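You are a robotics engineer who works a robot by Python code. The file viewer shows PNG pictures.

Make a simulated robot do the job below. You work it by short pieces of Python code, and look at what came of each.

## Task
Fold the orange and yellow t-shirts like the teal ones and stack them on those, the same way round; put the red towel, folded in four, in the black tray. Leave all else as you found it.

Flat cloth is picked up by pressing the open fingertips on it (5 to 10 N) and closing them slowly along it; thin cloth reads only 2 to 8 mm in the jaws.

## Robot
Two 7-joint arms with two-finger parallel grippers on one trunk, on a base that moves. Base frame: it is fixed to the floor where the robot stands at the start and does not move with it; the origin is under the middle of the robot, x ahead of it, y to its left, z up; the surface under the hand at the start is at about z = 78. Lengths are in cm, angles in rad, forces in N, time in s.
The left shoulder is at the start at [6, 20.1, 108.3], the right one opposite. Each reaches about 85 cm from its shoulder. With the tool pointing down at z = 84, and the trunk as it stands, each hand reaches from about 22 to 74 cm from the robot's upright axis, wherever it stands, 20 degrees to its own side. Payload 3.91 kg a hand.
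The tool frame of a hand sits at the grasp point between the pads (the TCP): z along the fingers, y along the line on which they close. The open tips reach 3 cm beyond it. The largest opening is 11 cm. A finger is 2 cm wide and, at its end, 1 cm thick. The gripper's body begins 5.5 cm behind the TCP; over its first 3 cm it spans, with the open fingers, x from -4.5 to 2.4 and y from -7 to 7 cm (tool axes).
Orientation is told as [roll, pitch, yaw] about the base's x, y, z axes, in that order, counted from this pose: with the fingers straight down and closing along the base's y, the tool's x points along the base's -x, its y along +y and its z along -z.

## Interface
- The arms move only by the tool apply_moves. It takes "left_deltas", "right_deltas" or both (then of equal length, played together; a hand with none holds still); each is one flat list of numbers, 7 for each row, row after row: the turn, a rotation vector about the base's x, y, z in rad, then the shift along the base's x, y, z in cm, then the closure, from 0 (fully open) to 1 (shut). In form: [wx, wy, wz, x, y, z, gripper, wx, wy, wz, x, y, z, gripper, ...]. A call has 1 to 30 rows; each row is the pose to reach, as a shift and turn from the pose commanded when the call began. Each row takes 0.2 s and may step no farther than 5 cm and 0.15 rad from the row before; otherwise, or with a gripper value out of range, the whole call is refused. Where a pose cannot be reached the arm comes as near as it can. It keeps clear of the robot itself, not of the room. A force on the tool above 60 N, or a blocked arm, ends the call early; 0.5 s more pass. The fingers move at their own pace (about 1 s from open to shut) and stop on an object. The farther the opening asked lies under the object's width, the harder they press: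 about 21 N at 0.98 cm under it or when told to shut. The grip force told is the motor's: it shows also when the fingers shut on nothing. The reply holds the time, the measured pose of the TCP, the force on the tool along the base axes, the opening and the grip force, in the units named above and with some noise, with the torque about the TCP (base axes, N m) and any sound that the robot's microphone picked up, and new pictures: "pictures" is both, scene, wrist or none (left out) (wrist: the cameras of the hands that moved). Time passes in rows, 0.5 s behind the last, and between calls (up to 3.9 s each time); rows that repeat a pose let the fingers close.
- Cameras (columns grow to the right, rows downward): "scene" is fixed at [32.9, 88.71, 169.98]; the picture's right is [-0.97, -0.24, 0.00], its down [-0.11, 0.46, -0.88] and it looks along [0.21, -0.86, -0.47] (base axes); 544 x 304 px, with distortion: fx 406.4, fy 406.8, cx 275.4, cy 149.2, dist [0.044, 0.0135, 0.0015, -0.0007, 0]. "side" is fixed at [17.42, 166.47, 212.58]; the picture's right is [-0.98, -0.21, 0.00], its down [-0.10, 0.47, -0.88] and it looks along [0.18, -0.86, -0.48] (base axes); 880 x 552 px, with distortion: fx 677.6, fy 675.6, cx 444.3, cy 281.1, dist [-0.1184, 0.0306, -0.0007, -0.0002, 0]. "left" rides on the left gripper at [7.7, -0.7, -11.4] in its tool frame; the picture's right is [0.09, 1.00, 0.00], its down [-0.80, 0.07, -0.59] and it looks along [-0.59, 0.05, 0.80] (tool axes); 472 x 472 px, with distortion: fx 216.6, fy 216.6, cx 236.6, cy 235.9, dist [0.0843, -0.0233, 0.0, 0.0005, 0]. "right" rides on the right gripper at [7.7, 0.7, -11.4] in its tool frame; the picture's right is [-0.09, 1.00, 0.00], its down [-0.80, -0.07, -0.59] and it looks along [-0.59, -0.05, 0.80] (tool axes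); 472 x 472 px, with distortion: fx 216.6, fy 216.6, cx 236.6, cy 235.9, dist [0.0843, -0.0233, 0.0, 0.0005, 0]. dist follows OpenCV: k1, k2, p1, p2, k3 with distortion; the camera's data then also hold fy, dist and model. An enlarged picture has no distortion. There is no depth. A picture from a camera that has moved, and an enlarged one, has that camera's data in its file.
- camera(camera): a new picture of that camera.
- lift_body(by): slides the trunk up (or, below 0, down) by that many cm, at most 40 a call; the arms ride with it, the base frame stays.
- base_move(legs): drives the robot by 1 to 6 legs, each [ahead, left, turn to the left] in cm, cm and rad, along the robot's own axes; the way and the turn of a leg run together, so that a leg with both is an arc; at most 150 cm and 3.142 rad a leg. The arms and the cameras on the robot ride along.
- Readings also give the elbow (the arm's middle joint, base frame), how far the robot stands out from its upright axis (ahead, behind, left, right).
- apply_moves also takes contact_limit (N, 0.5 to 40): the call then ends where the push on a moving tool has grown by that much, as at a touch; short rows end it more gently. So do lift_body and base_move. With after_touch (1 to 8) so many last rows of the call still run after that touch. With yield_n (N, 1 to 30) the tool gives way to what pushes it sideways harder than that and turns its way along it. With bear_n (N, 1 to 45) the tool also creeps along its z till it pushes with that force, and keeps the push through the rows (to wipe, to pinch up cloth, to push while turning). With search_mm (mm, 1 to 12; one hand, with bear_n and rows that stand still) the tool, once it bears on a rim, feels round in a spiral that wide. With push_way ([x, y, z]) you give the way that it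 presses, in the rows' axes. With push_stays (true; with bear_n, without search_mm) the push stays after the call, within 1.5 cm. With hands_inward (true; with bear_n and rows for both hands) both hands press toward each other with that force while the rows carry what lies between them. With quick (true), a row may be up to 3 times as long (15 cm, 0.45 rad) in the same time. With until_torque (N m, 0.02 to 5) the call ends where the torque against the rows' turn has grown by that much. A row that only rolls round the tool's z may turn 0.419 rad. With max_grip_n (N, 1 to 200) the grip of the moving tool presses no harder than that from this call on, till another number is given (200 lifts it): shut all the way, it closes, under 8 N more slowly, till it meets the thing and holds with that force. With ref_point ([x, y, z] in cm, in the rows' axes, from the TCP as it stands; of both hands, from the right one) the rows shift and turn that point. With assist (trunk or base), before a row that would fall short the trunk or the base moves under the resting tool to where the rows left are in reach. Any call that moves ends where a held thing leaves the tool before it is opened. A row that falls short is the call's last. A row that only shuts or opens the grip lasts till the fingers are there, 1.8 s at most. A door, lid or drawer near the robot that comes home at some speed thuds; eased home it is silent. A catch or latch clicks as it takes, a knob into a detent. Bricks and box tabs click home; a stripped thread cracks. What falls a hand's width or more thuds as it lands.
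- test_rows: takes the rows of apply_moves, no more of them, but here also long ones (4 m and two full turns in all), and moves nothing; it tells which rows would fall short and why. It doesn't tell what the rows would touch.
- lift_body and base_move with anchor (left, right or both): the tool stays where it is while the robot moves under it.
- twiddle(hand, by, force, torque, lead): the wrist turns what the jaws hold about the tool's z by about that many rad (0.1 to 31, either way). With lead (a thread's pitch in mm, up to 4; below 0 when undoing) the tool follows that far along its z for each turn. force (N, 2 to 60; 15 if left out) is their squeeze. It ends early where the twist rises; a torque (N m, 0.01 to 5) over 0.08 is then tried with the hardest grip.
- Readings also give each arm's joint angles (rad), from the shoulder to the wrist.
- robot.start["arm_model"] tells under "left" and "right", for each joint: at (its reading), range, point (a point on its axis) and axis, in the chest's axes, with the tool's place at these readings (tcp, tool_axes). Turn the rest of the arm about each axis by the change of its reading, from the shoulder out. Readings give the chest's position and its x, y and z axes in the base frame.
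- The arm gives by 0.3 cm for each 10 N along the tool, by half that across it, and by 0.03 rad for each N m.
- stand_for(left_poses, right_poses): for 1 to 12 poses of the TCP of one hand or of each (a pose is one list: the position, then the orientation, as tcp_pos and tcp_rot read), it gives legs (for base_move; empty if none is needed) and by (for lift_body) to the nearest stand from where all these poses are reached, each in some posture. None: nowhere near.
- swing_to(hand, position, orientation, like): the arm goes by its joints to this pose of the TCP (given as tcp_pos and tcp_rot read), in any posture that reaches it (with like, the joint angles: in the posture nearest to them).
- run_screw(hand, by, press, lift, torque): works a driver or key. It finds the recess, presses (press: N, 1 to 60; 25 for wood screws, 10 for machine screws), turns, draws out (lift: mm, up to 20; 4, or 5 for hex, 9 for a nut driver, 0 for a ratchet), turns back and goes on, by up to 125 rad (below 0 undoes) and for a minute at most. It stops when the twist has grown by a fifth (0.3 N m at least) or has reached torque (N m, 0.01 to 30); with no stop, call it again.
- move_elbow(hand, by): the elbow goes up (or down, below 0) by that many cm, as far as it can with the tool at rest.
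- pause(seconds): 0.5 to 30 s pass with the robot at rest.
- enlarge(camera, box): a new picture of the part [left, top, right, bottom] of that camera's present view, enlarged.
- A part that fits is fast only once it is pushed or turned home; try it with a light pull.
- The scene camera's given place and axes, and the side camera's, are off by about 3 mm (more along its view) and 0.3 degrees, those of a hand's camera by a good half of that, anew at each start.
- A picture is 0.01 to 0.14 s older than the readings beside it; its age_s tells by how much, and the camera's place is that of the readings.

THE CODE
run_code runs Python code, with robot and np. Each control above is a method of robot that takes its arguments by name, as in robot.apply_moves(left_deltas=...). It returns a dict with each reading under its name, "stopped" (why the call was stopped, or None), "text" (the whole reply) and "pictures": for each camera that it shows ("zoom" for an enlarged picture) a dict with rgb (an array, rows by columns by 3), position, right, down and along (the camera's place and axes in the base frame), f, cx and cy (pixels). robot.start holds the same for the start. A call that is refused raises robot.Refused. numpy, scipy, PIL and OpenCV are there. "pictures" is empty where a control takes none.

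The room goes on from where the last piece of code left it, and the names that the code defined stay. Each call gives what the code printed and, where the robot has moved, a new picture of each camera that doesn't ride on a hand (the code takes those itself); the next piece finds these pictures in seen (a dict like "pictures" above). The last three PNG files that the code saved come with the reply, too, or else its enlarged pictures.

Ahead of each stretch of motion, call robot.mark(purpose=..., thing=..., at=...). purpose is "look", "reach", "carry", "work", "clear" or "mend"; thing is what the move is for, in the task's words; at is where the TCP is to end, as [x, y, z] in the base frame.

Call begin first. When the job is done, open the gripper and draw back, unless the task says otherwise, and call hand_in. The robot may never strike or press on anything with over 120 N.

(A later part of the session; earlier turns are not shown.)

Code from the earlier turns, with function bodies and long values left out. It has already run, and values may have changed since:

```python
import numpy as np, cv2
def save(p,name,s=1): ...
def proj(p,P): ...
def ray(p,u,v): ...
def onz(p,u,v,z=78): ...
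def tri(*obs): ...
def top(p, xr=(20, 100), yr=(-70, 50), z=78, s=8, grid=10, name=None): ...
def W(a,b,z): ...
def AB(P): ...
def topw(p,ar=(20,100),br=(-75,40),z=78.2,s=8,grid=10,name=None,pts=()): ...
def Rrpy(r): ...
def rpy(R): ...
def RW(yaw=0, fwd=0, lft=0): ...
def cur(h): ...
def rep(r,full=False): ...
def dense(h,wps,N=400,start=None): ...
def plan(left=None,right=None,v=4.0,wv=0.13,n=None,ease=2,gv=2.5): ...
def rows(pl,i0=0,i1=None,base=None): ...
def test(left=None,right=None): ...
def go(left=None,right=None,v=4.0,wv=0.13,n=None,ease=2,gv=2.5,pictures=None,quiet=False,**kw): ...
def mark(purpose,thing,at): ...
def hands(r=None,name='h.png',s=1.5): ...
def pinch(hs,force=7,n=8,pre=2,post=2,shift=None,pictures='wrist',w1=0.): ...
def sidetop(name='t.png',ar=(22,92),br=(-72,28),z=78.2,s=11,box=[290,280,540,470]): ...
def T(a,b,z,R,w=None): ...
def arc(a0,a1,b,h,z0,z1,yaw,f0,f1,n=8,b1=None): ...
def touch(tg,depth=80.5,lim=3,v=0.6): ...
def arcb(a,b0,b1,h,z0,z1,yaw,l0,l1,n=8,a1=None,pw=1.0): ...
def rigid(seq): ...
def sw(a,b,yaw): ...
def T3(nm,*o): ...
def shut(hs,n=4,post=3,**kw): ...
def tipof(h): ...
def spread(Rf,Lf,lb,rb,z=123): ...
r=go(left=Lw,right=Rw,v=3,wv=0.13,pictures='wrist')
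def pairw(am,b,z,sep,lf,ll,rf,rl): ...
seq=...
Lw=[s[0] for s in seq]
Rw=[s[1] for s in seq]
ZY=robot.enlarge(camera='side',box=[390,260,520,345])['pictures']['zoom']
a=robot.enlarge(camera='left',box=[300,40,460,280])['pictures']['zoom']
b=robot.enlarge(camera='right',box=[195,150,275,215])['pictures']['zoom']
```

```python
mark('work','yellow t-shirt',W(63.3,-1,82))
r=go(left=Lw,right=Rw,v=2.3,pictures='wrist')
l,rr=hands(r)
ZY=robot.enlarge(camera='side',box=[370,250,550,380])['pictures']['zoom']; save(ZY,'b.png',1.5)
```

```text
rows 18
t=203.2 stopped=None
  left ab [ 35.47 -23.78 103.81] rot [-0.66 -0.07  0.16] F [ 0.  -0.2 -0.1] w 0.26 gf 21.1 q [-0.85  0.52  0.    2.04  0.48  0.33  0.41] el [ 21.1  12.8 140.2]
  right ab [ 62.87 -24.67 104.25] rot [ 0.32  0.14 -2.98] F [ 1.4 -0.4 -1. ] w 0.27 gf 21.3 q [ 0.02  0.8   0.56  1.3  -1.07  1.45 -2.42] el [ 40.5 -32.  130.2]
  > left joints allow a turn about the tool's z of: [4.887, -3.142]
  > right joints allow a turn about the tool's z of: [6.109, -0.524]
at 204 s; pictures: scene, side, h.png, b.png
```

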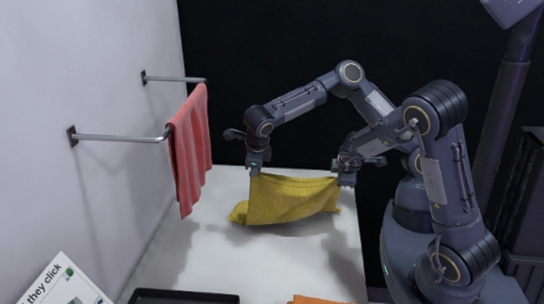

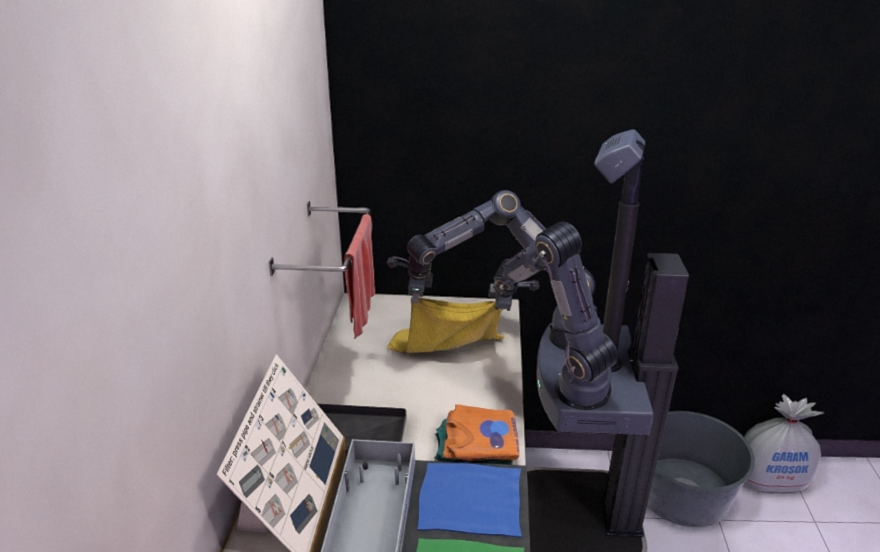

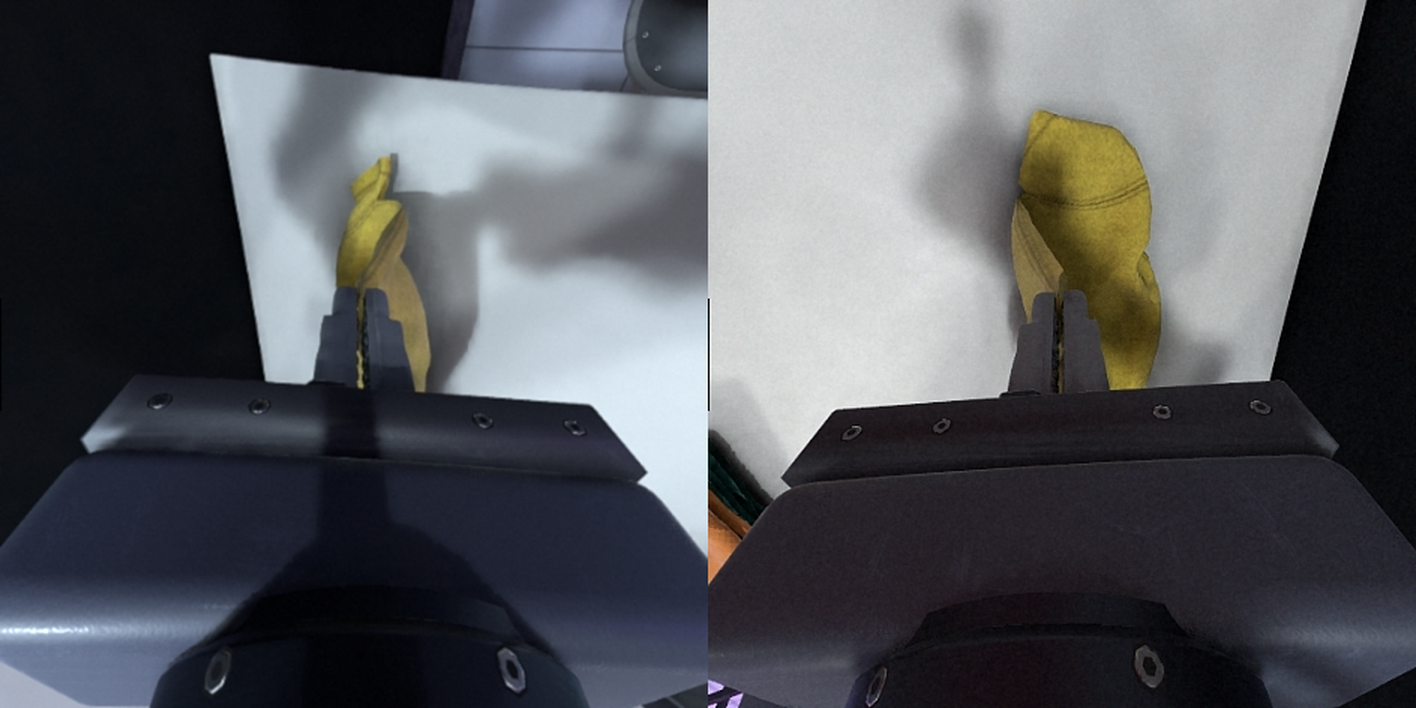

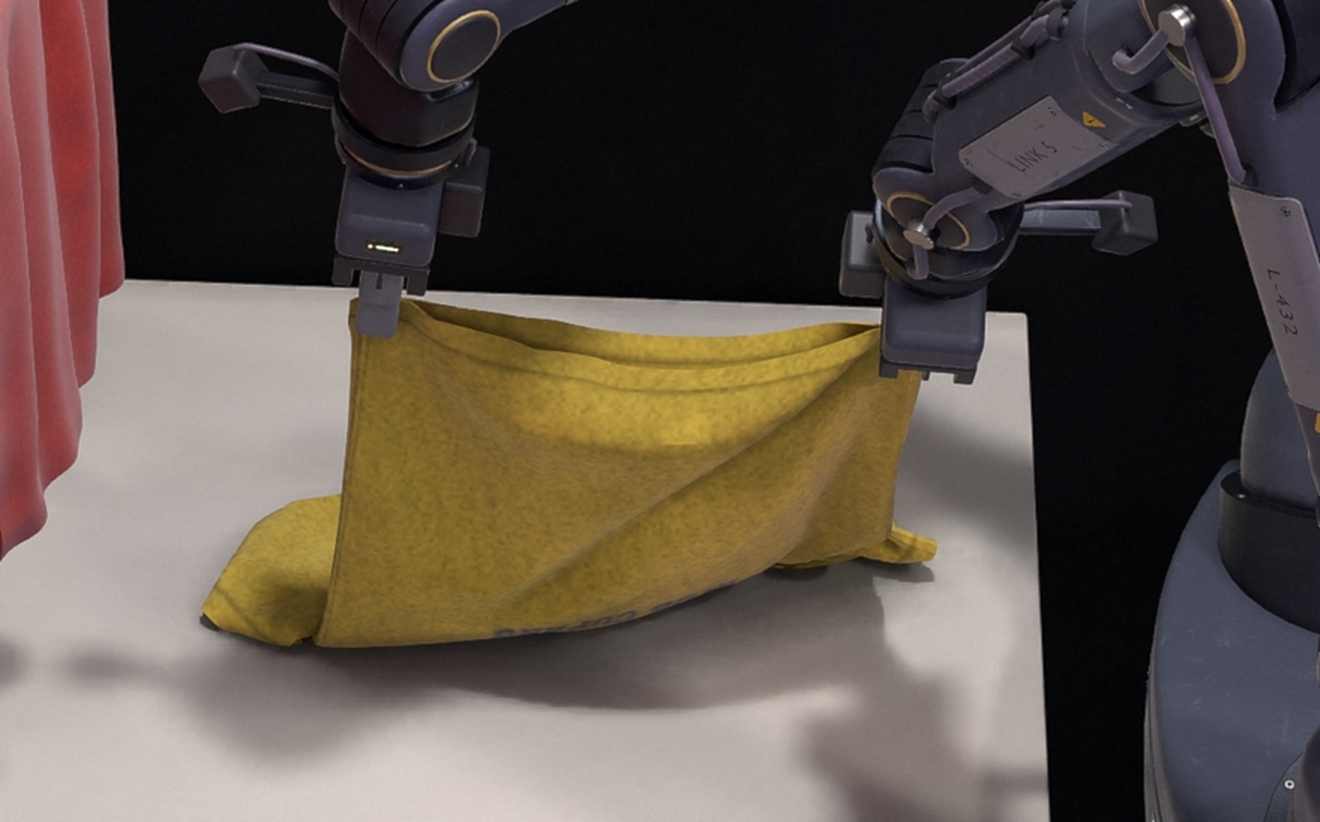

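```python
seq=[pairw(49.5,-17,95,28.3,2,-36,5,-22),pairw(49.5,-8.5,87,28.7,0,-35,2,-28),pairw(49.5,-2.5,81.3,28.8,0,-35,0,-32),pairw(49.5,-1,79.8,28.8,0,-35,0,-33)]
Lw=[s[0] for s in seq]; Rw=[s[1] for s in seq]
test(left=Lw,right=Rw)
r=go(left=Lw,right=Rw,v=2.5,pictures='wrist')
l,rr=hands(r)
ZY=robot.enlarge(camera='side',box=[370,300,550,430])['pictures']['zoom']; save(ZY,'b.png',1.5)
SY=robot.enlarge(camera='scene',box=[200,170,380,304])['pictures']['zoom']; save(SY,'c.png',2)
```

```text
right hand would fall short: row 9, 10 (row 9: joint 4 at its end (1 is at the shoulder); short by 0.9 cm and 0.017 rad; no clear posture reaches the last pose from here; it does with the base 7.1 cm ahead and 7.1 to the left and the trunk moved by -30.0; with assist the robot looks for a place from which the rows are in reach)
rows 16
t=208.2 stopped=None
  left ab [35.09  0.19 82.82] rot [-0.61  0.    0.13] F [ 0.1 -0.2  0.1] w 0.26 gf 21.2 q [ 0.43  0.86  0.33  2.35  0.23  0.01 -0.45] el [ 30.5  33.9 125.5]
  right ab [63.84 -0.81 83.97] rot [ 0.55  0.01 -3.01] F [ 1.4 -0.2 -0.4] w 0.27 gf 21.1 q [-0.56  1.86  0.59  0.05 -1.34  1.78 -2.5 ] el [ 39.8  -3.7 105.4]
  > right hand out of reach, approached as far as the arm can: row 15 (row 15: joint 4 at its end (1 is at the shoulder); short by 1.6 cm and 0.017 rad)
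  > left joints allow a turn about the tool's z of: [5.585, -4.712]
  > right joints allow a turn about the tool's z of: [5.411, -0.524]
at 210 s; pictures: scene, side, h.png, b.png, c.png
```

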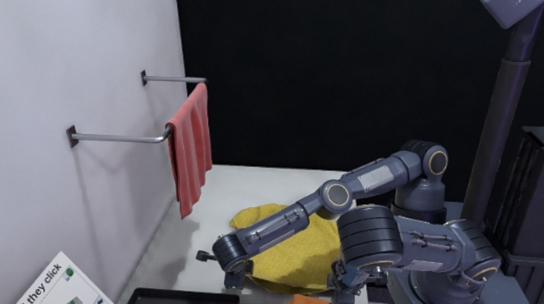

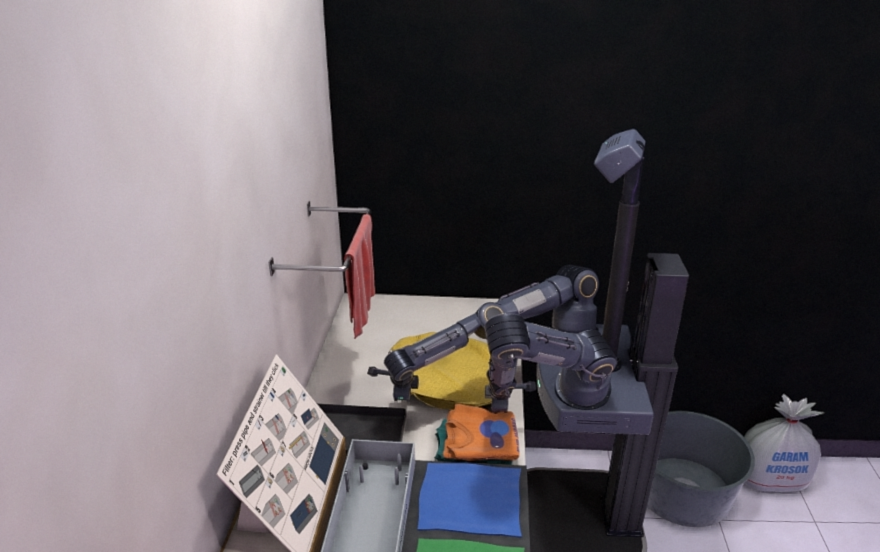

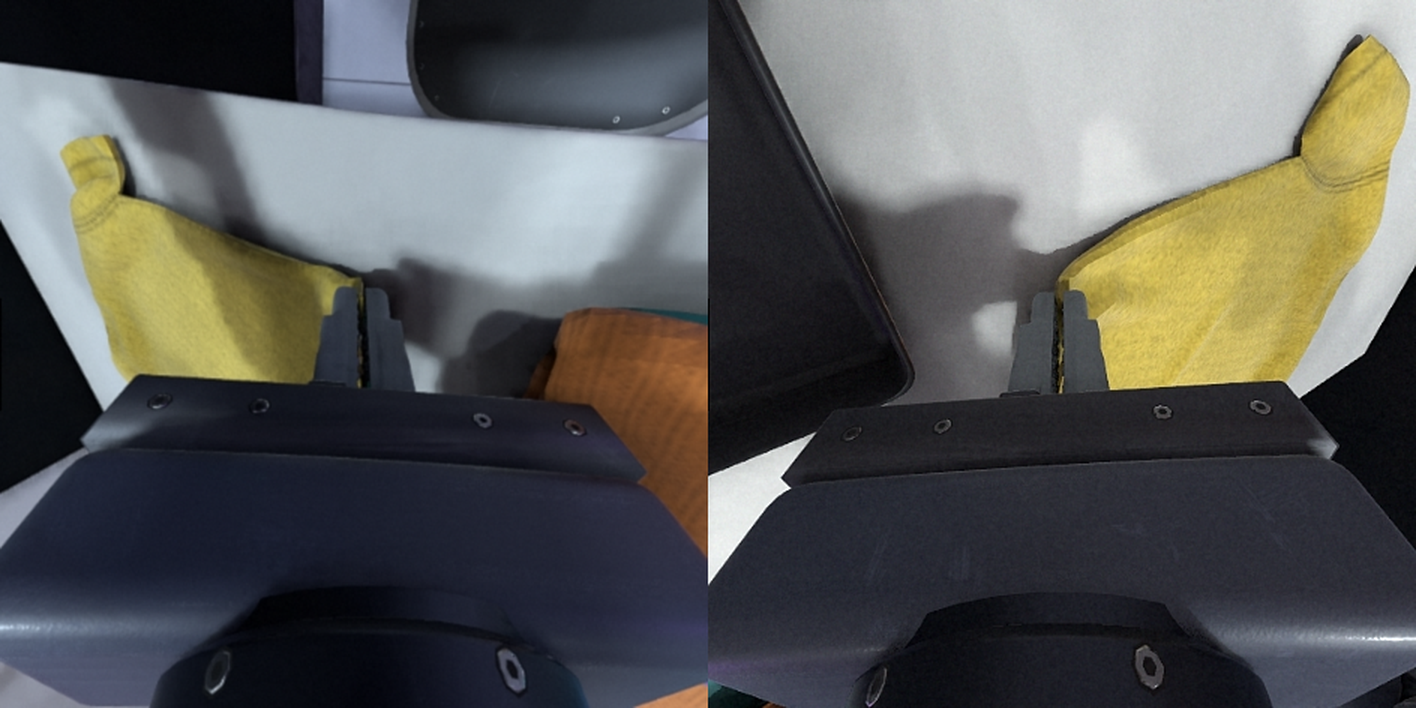

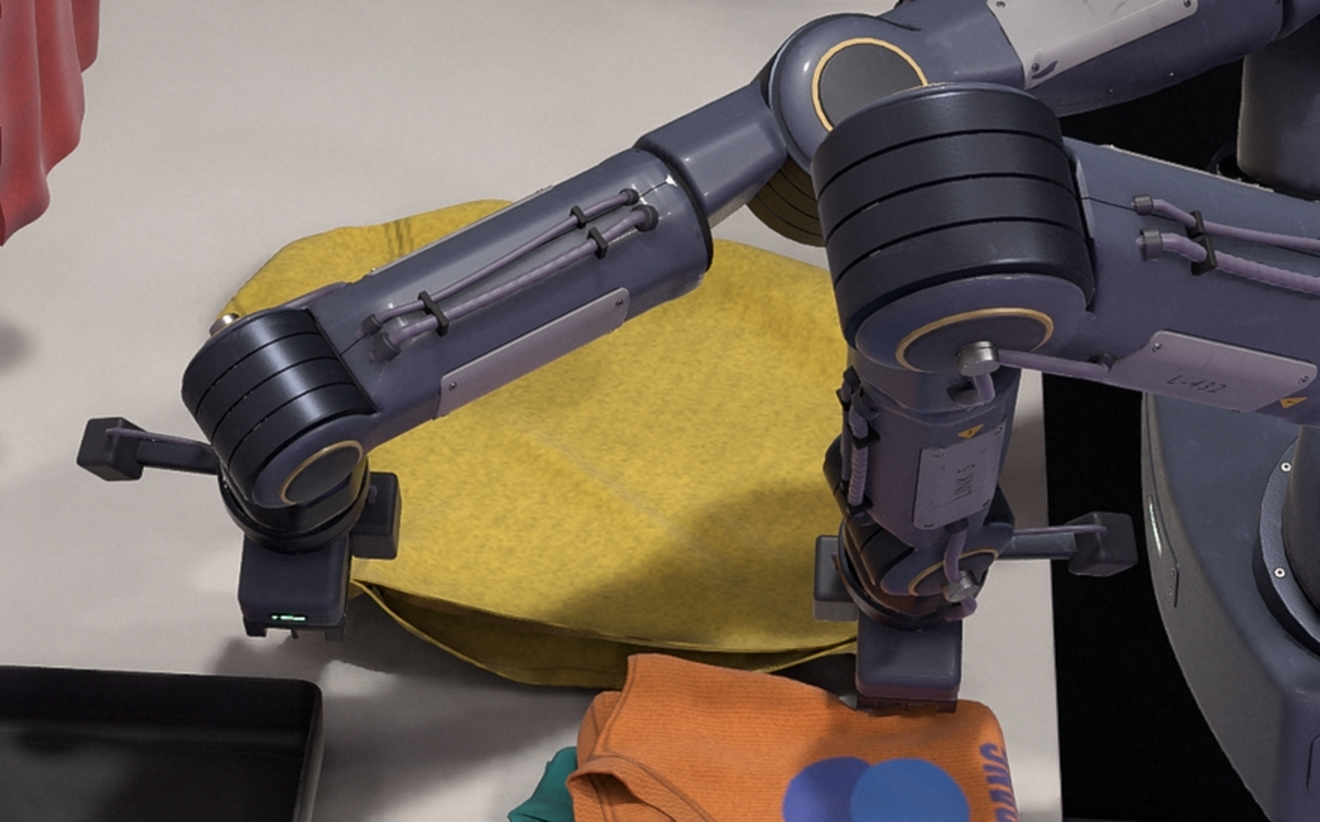

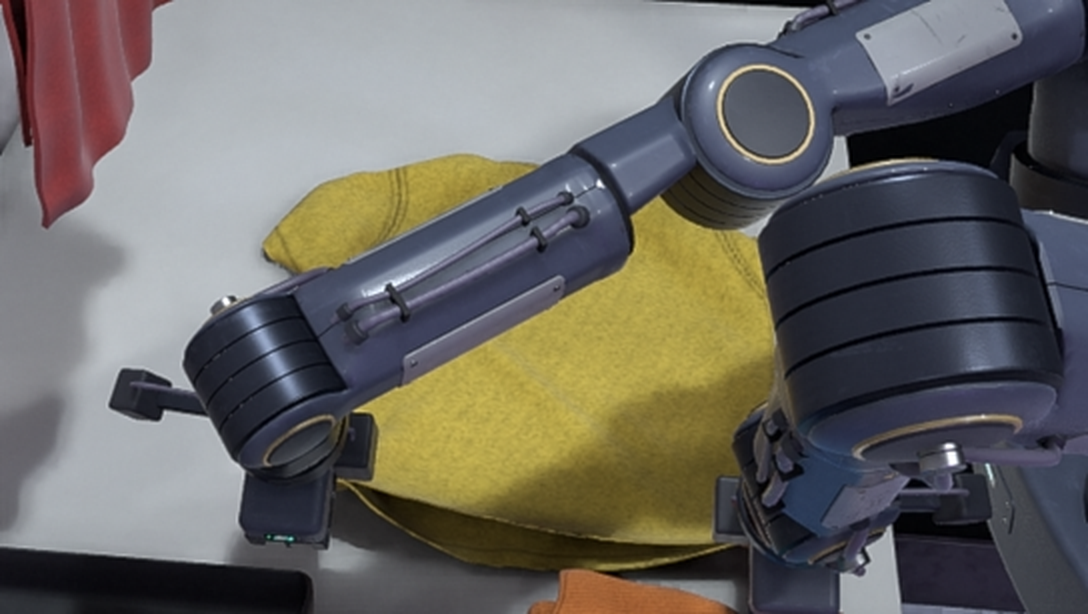

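```python
def ok(left=None,right=None):
    pl=plan(left,right,v=4.5,wv=0.14); N=len(list(pl.values())[0][0]); pl=plan(left,right,v=4.5,wv=0.14,n=min(30,N))
    t=robot.test_rows(**rows(pl))['text']; good=t.startswith('every row')
    if not good: print('NOT OK:',t)
    return good
seq=[pairw(49.5,-6,87,29.2,0,-25,2,-20),pairw(50.5,-20,101,29.6,3,-32,10,-14),pairw(53,-35,116,29.8,8,-42,22,-5),pairw(55,-45,124,29.8,8,-50,28,2)]
Lw=[s[0] for s in seq]; Rw=[s[1] for s in seq]
if ok(Lw,Rw):
    mark('mend','yellow t-shirt',Rw[-1][0])
    r=go(left=Lw,right=Rw,v=3.5,ease=3,pictures='wrist')
    l,rr=hands(r)
    ZY=robot.enlarge(camera='side',box=[370,190,550,345])['pictures']['zoom']; save(ZY,'b.png',1.6)
```

```text
NOT OK: left hand would fall short: row 16, 17 (row 16: the arm would meet the other arm; short by 1.2 cm and 0.017 rad; another posture of the arm reaches the last pose; with assist the robot looks for a place from which the rows are in reach)
right hand would fall short: row 16, 17 (row 16: joint 7 at its end (1 is at the shoulder); short by 0.9 cm and 0.017 rad; another posture of the arm reaches the last pose; with assist the robot looks for a place from which the rows are in reach)
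at 210 s; pictures: scene, side
```

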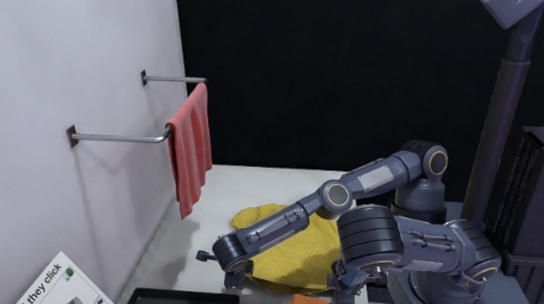

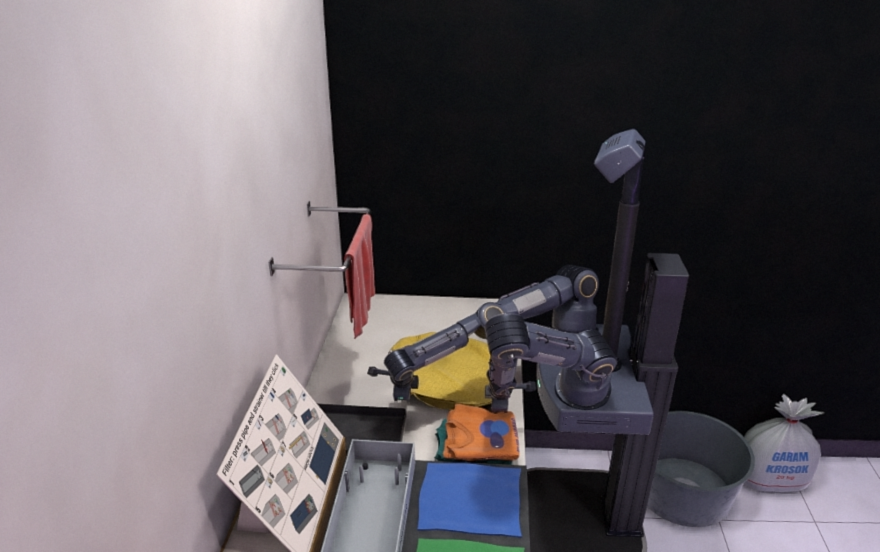

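```python
def pairw(am,b,z,sep,lf,ll,rf,rl,ry=180,ly=0): return T(am-sep/2,b,z,RW(ly,lf,ll)),T(am+sep/2,b,z,RW(ry,rf,rl))
found=None
for last in [(56,-45,124,29.8,0,-62,28,5,160),(56.5,-44,124,29.8,-5,-65,28,8,160),(56.5,-43,124,29.8,0,-60,28,5,162),(56.5,-42,124,29.8,5,-52,28,3,165)]:
    seq=[pairw(49.5,-6,87,29.2,0,-25,2,-20),pairw(50.5,-20,101,29.6,2,-35,10,-12,175),pairw(53.5,-35,116,29.8,2,-50,22,-2,166),pairw(*last)]
    Lw=[s[0] for s in seq]; Rw=[s[1] for s in seq]
    if ok(Lw,Rw): found=last; break
print(found)
if found:
    mark('mend','yellow t-shirt',Rw[-1][0])
    r=go(left=Lw,right=Rw,v=3.5,ease=3,pictures='wrist')
    l,rr=hands(r)
    ZY=robot.enlarge(camera='side',box=[370,190,550,345])['pictures']['zoom']; save(ZY,'b.png',1.6)
```

```text
(56, -45, 124, 29.8, 0, -62, 28, 5, 160)
rows 22
t=215.8 stopped=None
  left ab [ 41.1  -42.31 125.46] rot [-1.08  0.    0.14] F [ 0.2 -0.2 -0.4] w 0.26 gf 20.3 q [-0.94  0.75  0.07  1.22  0.6   0.62  0.58] el [ 24.5   6.3 138.2]
  right ab [ 69.44 -45.4  126.69] rot [-0.26  0.42  2.87] F [ 0.1 -0.6 -0.6] w 0.27 gf 20.9 q [ 0.36  0.72  1.    0.5  -0.97  1.6  -2.85] el [ 38.1 -39.9 129.6]
  > left joints allow a turn about the tool's z of: [4.538, -2.618]
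  > right joints allow a turn about the tool's z of: [4.189, -0.175]
at 217 s; pictures: scene, side, h.png, b.png
```

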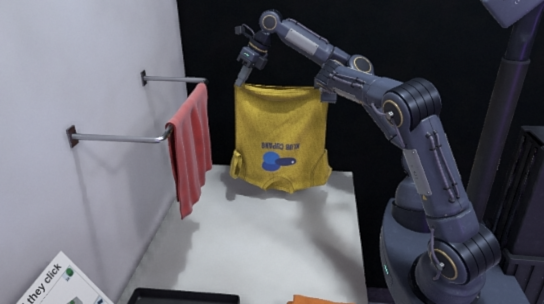

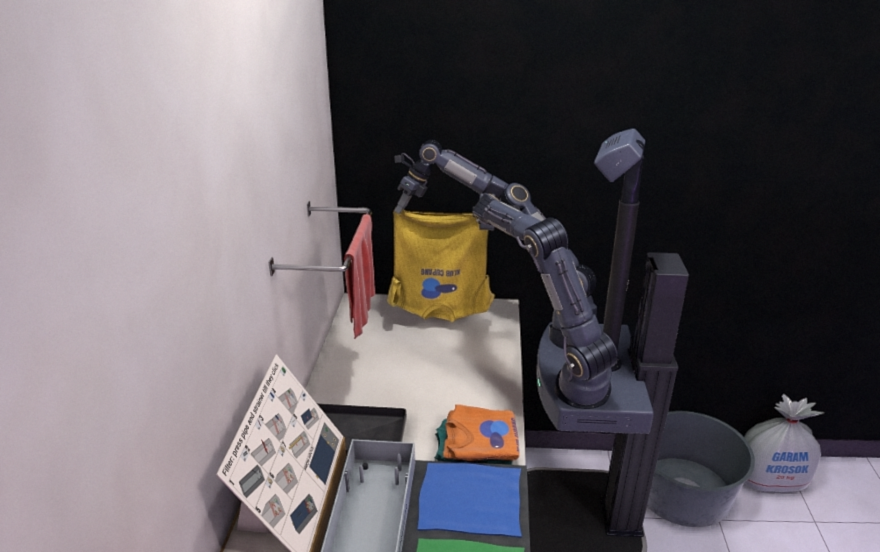

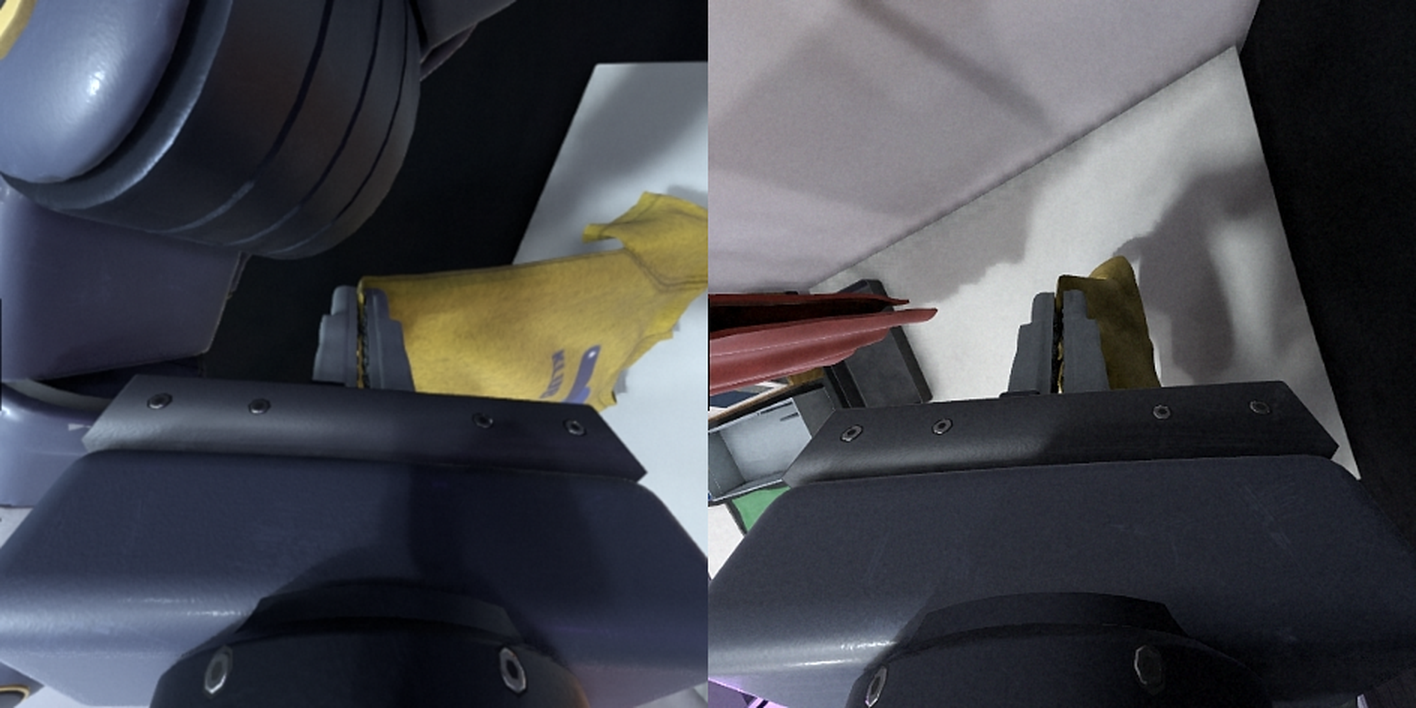

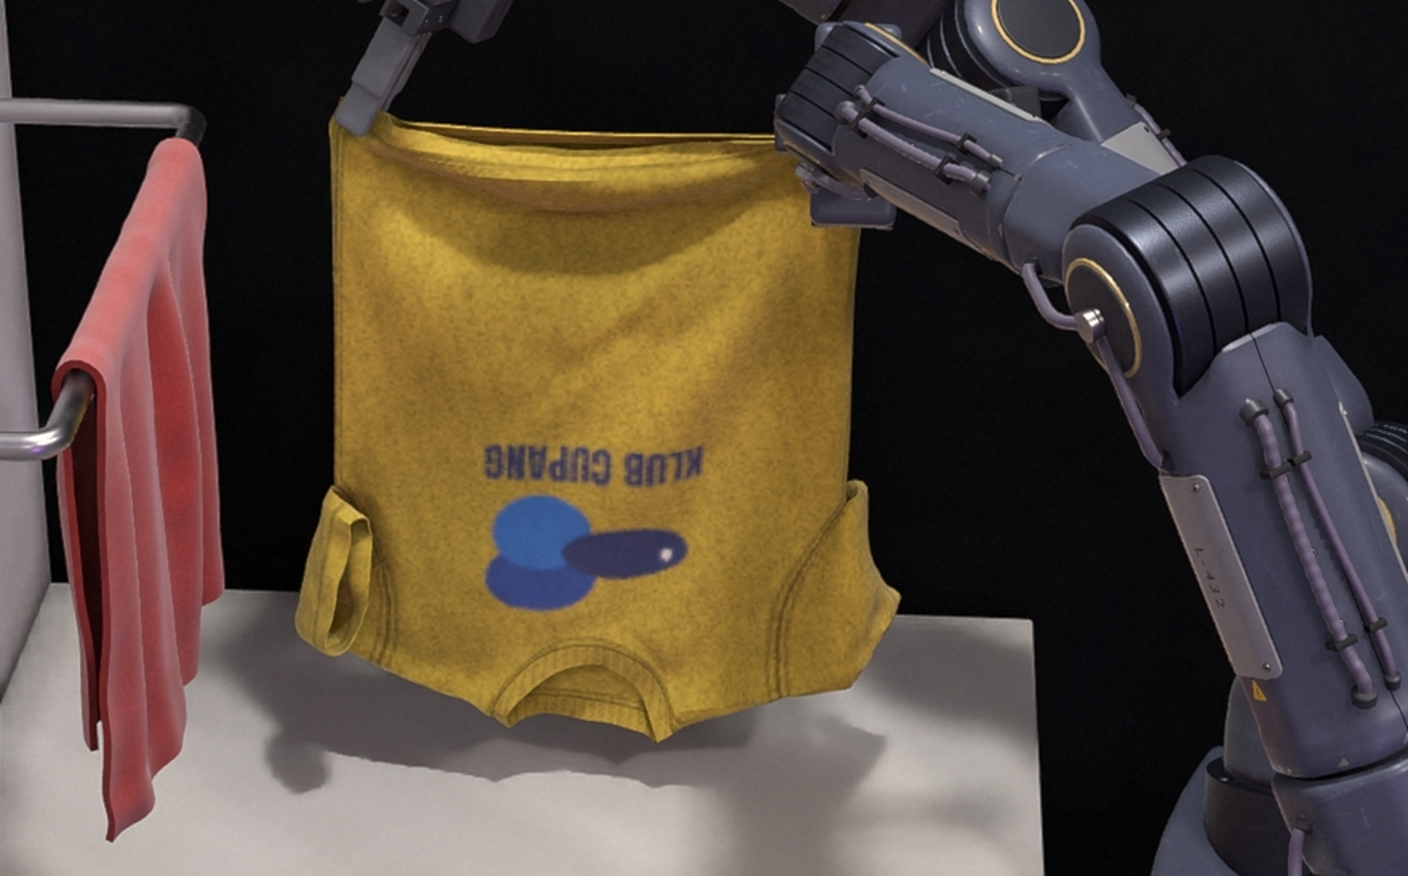

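```python
LZ=robot.enlarge(camera='left',box=[350,110,472,280])['pictures']['zoom']; save(LZ,'a.png',2)
ZY=robot.enlarge(camera='side',box=[380,262,505,340])['pictures']['zoom']; save(ZY,'b.png',1.5)
T3('near tip',(l,672/1.5,336/1.5),(seen['side'],453,321))
T3('far tip',(l,613/1.5,404/1.5),(seen['side'],426.7,318.5))
```

```text
near tip [ 52.04 -43.55  82.58] [0.36 0.36]
far tip [ 61.99 -43.33  83.66] [0.21 0.21]
at 218 s; pictures: a.png, b.png
```

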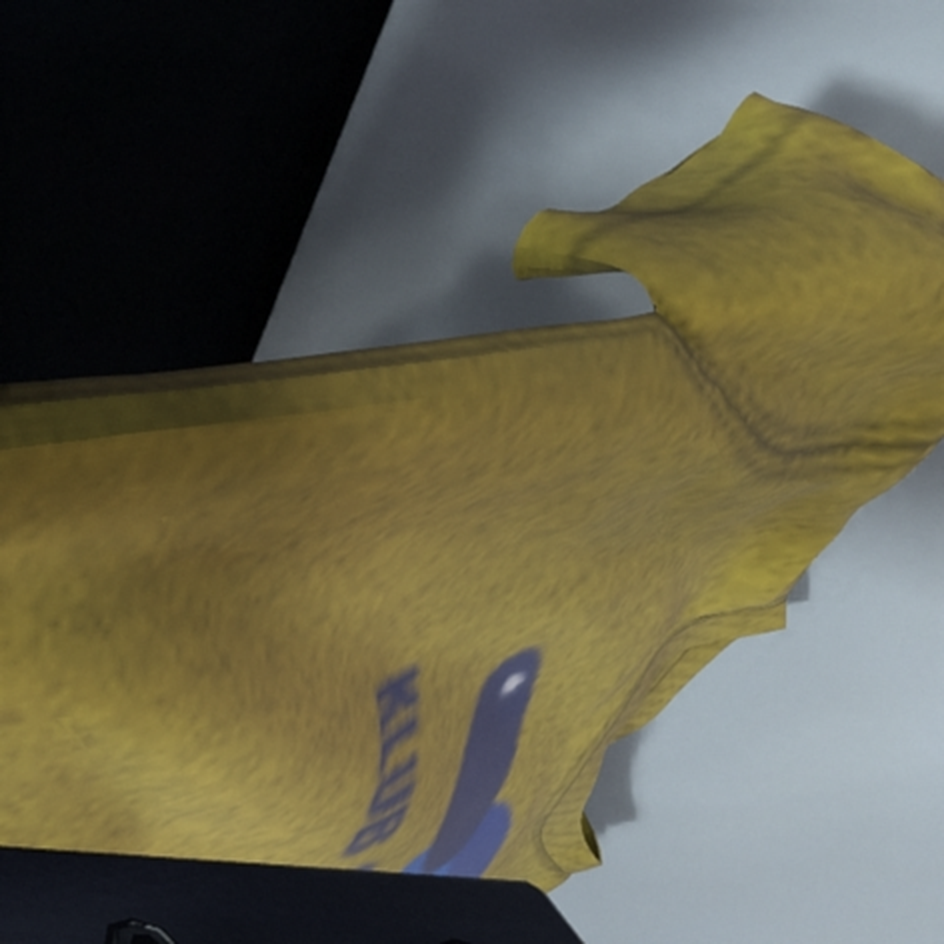

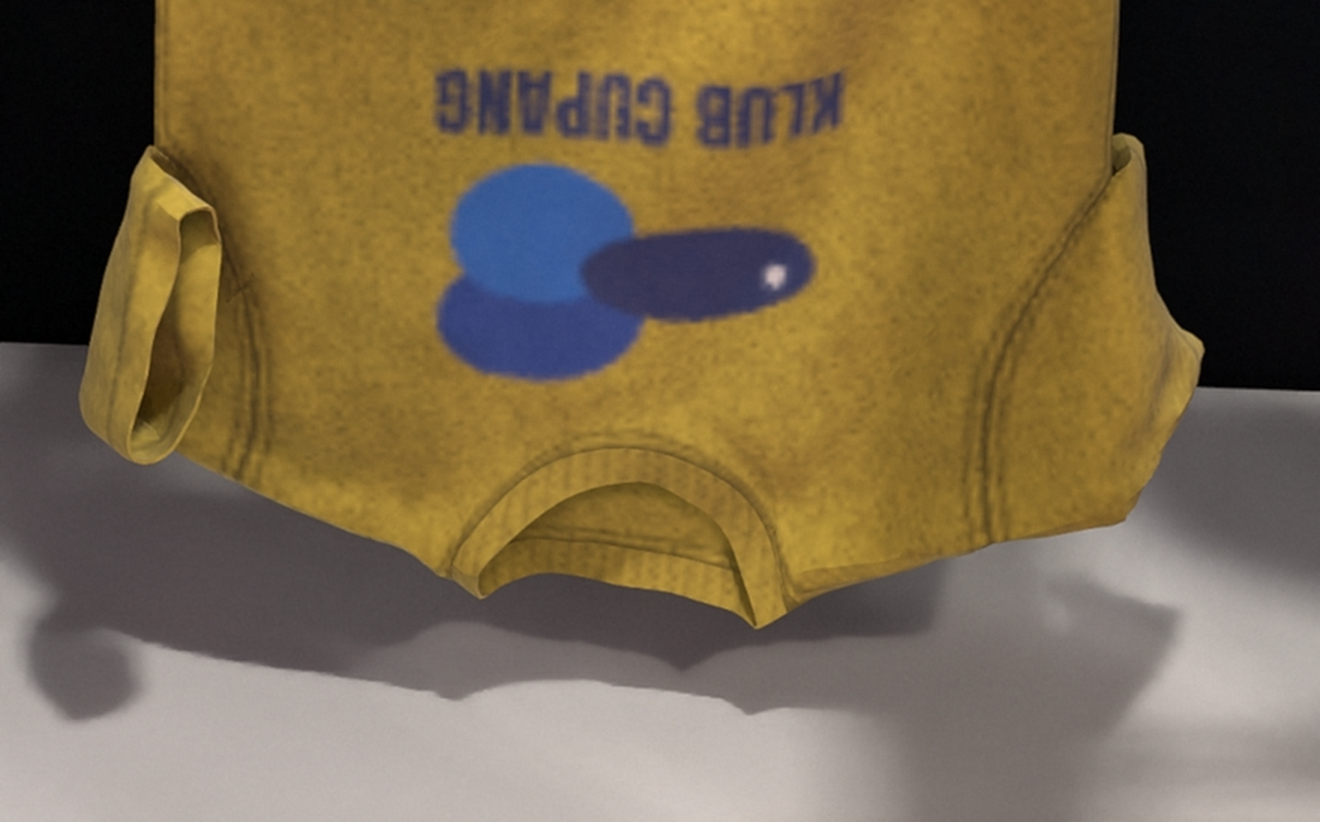

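```python
seq=[pairw(56,-45,120.9,29.8,0,-60,28,4,161)]
seq2=[pairw(56,-39.5,119,29.8,0,-56,26,2,164),pairw(55.3,-33,116,29.8,0,-50,23,-1,168),pairw(52.5,-25.5,110.3,29.8,0,-43,18,-5,173),pairw(49.8,-17.5,102,29.8,0,-35,13,-8,178),pairw(49.3,-9.5,92.5,29.8,0,-25,10,-9),pairw(49.3,-3,83.8,29.8,0,-15,8,-10),pairw(49.3,-0.3,79.6,29.8,0,-10,8,-10)]
al=seq+seq2
if ok([s[0] for s in al],[s[1] for s in al]):
    mark('work','yellow t-shirt',al[-1][1][0])
    r=go(left=[s[0] for s in seq],right=[s[1] for s in seq],v=1.5,ease=1,quiet=True)
    r=go(left=[s[0] for s in seq2],right=[s[1] for s in seq2],v=4.0,ease=1,pictures='wrist')
    l,rr=hands(r)
    ZY=robot.enlarge(camera='side',box=[370,300,550,430])['pictures']['zoom']; save(ZY,'b.png',1.5)
    SY=robot.enlarge(camera='scene',box=[200,170,380,304])['pictures']['zoom']; save(SY,'c.png',2)
```

```text
rows 17
t=224.0 stopped=None
  left ab [34.38  0.41 82.55] rot [-0.18  0.01  0.13] F [0.  0.  0.1] w 0.26 gf 20.9 q [-0.43  0.83 -0.22  2.37  0.25  0.01  0.03] el [ 32.5  14.2 133.5]
  right ab [63.76  0.2  82.52] rot [ 0.17  0.14 -3.  ] F [ 0.6 -0.1 -0.4] w 0.27 gf 21.3 q [-0.26  1.53  0.66  0.87 -1.3   1.31 -2.1 ] el [ 46.5  -14.71 112.8 ]
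  > left joints allow a turn about the tool's z of: [6.109, -5.585]
  > right joints allow a turn about the tool's z of: [5.236, -0.873]
at 224 s; pictures: scene, side, h.png, b.png, c.png
```

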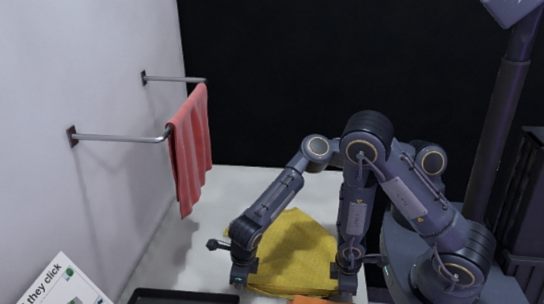

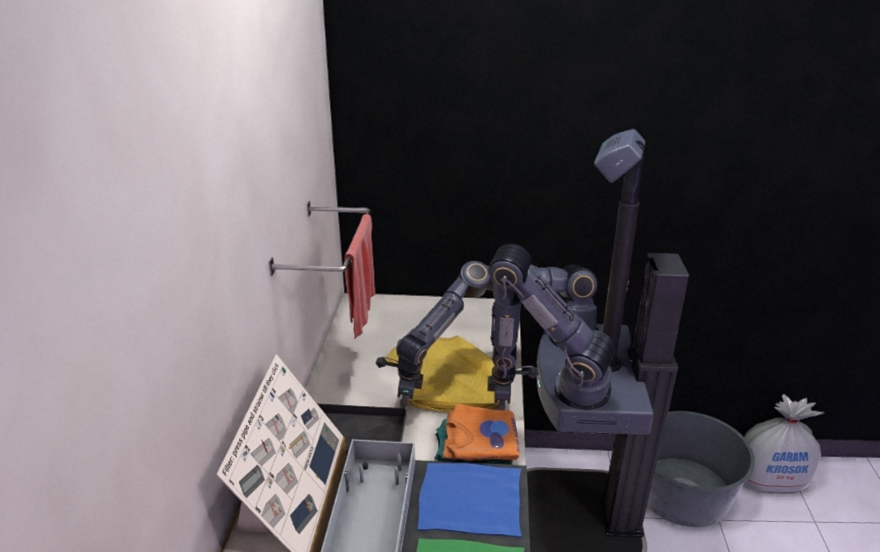

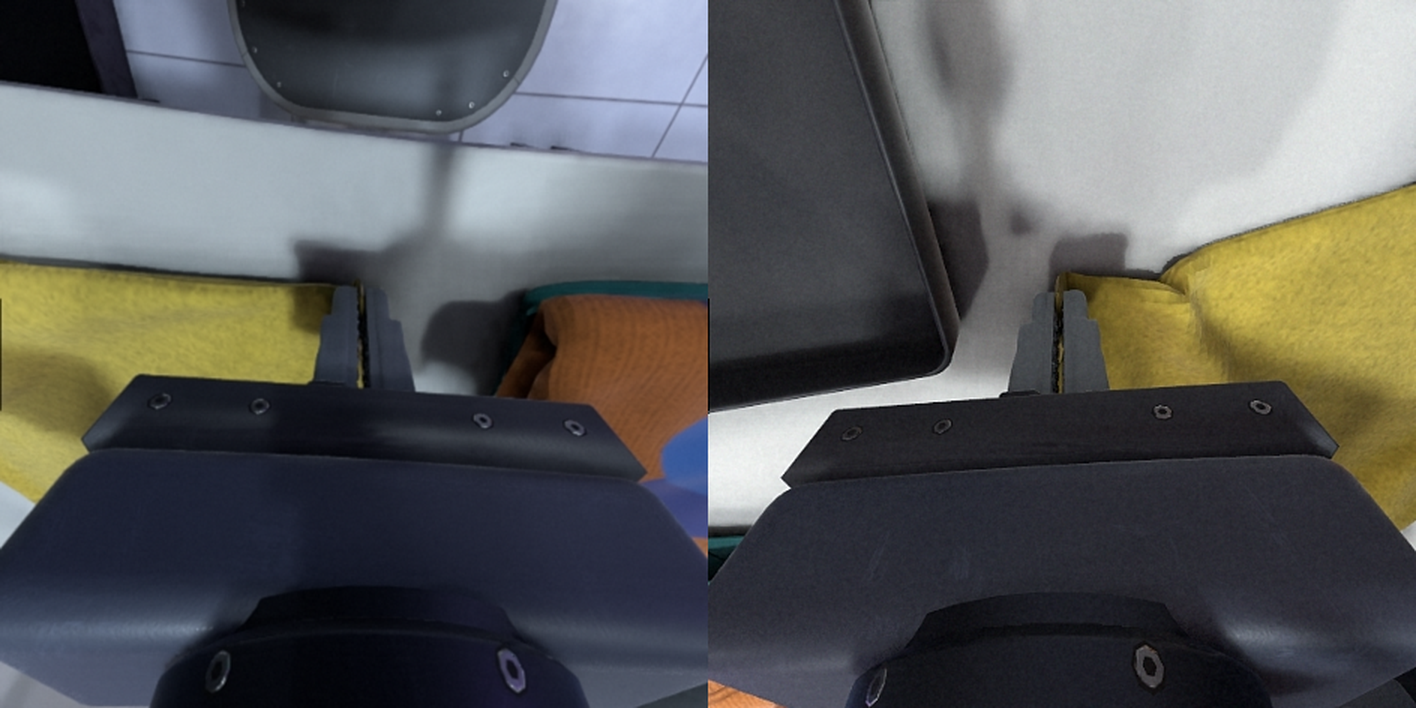

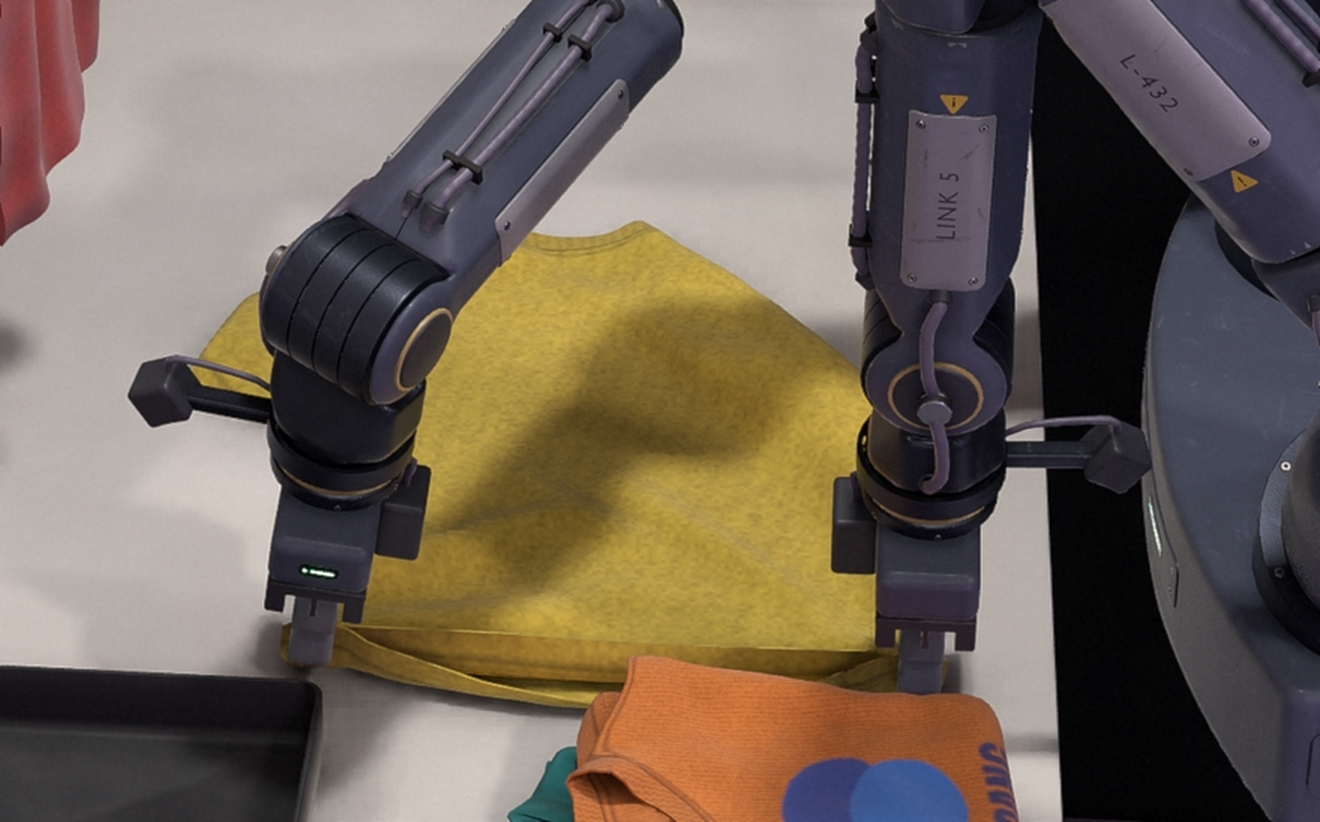

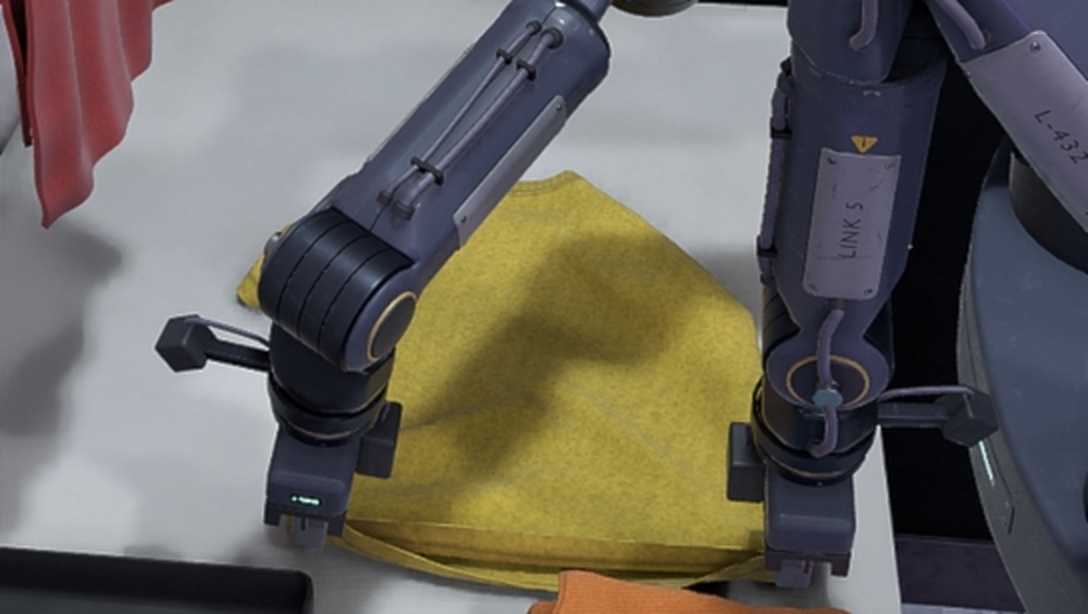

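```python
Lw=[T(34.3,0.5,79.3,RW(0,0,-6),1.3),T(34.3,1.9,78.8,RW(0,0,0)),T(34.3,3.4,78.8,RW(0,0,0)),T(34.3,3.2,82,RW(0,0,0),2),T(36,0,92,RW(-40,0,0),3.5),T(40,-3,99,RW(-80,0,0),3.5)]
Rw=[T(64.2,0.5,79.3,RW(180,8,-6),1.3),T(64.2,1.4,78.8,RW(180,7,0)),T(64.2,2.0,79.0,RW(180,7,0)),T(64.0,2.2,83,RW(178,7,0),2),T(58,-14,95,RW(140,3,0),4),T(48,-40,102,RW(95,0,0),4)]
if ok(Lw,Rw):
    mark('clear','yellow t-shirt',Rw[-1][0])
    r=go(left=Lw[:4],right=Rw[:4],v=1.4,gv=0.7,ease=1,quiet=True)
    mark('reach','yellow t-shirt',Rw[-1][0])
    r=go(left=Lw[4:],right=Rw[4:],v=4.5,wv=0.14,ease=1,pictures='wrist')
    l,rr=hands(r)
    p=sidetop(box=[330,290,540,450])
    save(np.hstack([topw(l,ar=(24,82),br=(-30,8),s=13,grid=5),topw(rr,ar=(24,82),br=(-50,-10),s=13,grid=5)]),'u.png')
```

```text
rows 13
t=230.7 stopped=None
  left ab [ 39.93  -3.05 102.05] rot [-0.   -0.01 -1.26] F [0.  0.1 0.1] w 3.62 gf 0.0 q [-0.95  0.42 -0.45  2.01 -0.15  0.92 -0.77] el [ 17.8  14.3 141.4]
  right ab [ 47.98 -40.   104.94] rot [-0.    0.    1.78] F [ 0.5 -0.4 -1.5] w 4.06 gf 0.1 q [ 0.85  0.35  0.9   1.76 -0.67  1.25 -1.38] el [ 25.4 -44.6 135.4]
  > left joints allow a turn about the tool's z of: [2.443, -4.887]
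  > right joints allow a turn about the tool's z of: [4.538, -1.92]
at 231 s; pictures: scene, side, h.png, t.png, u.png
```

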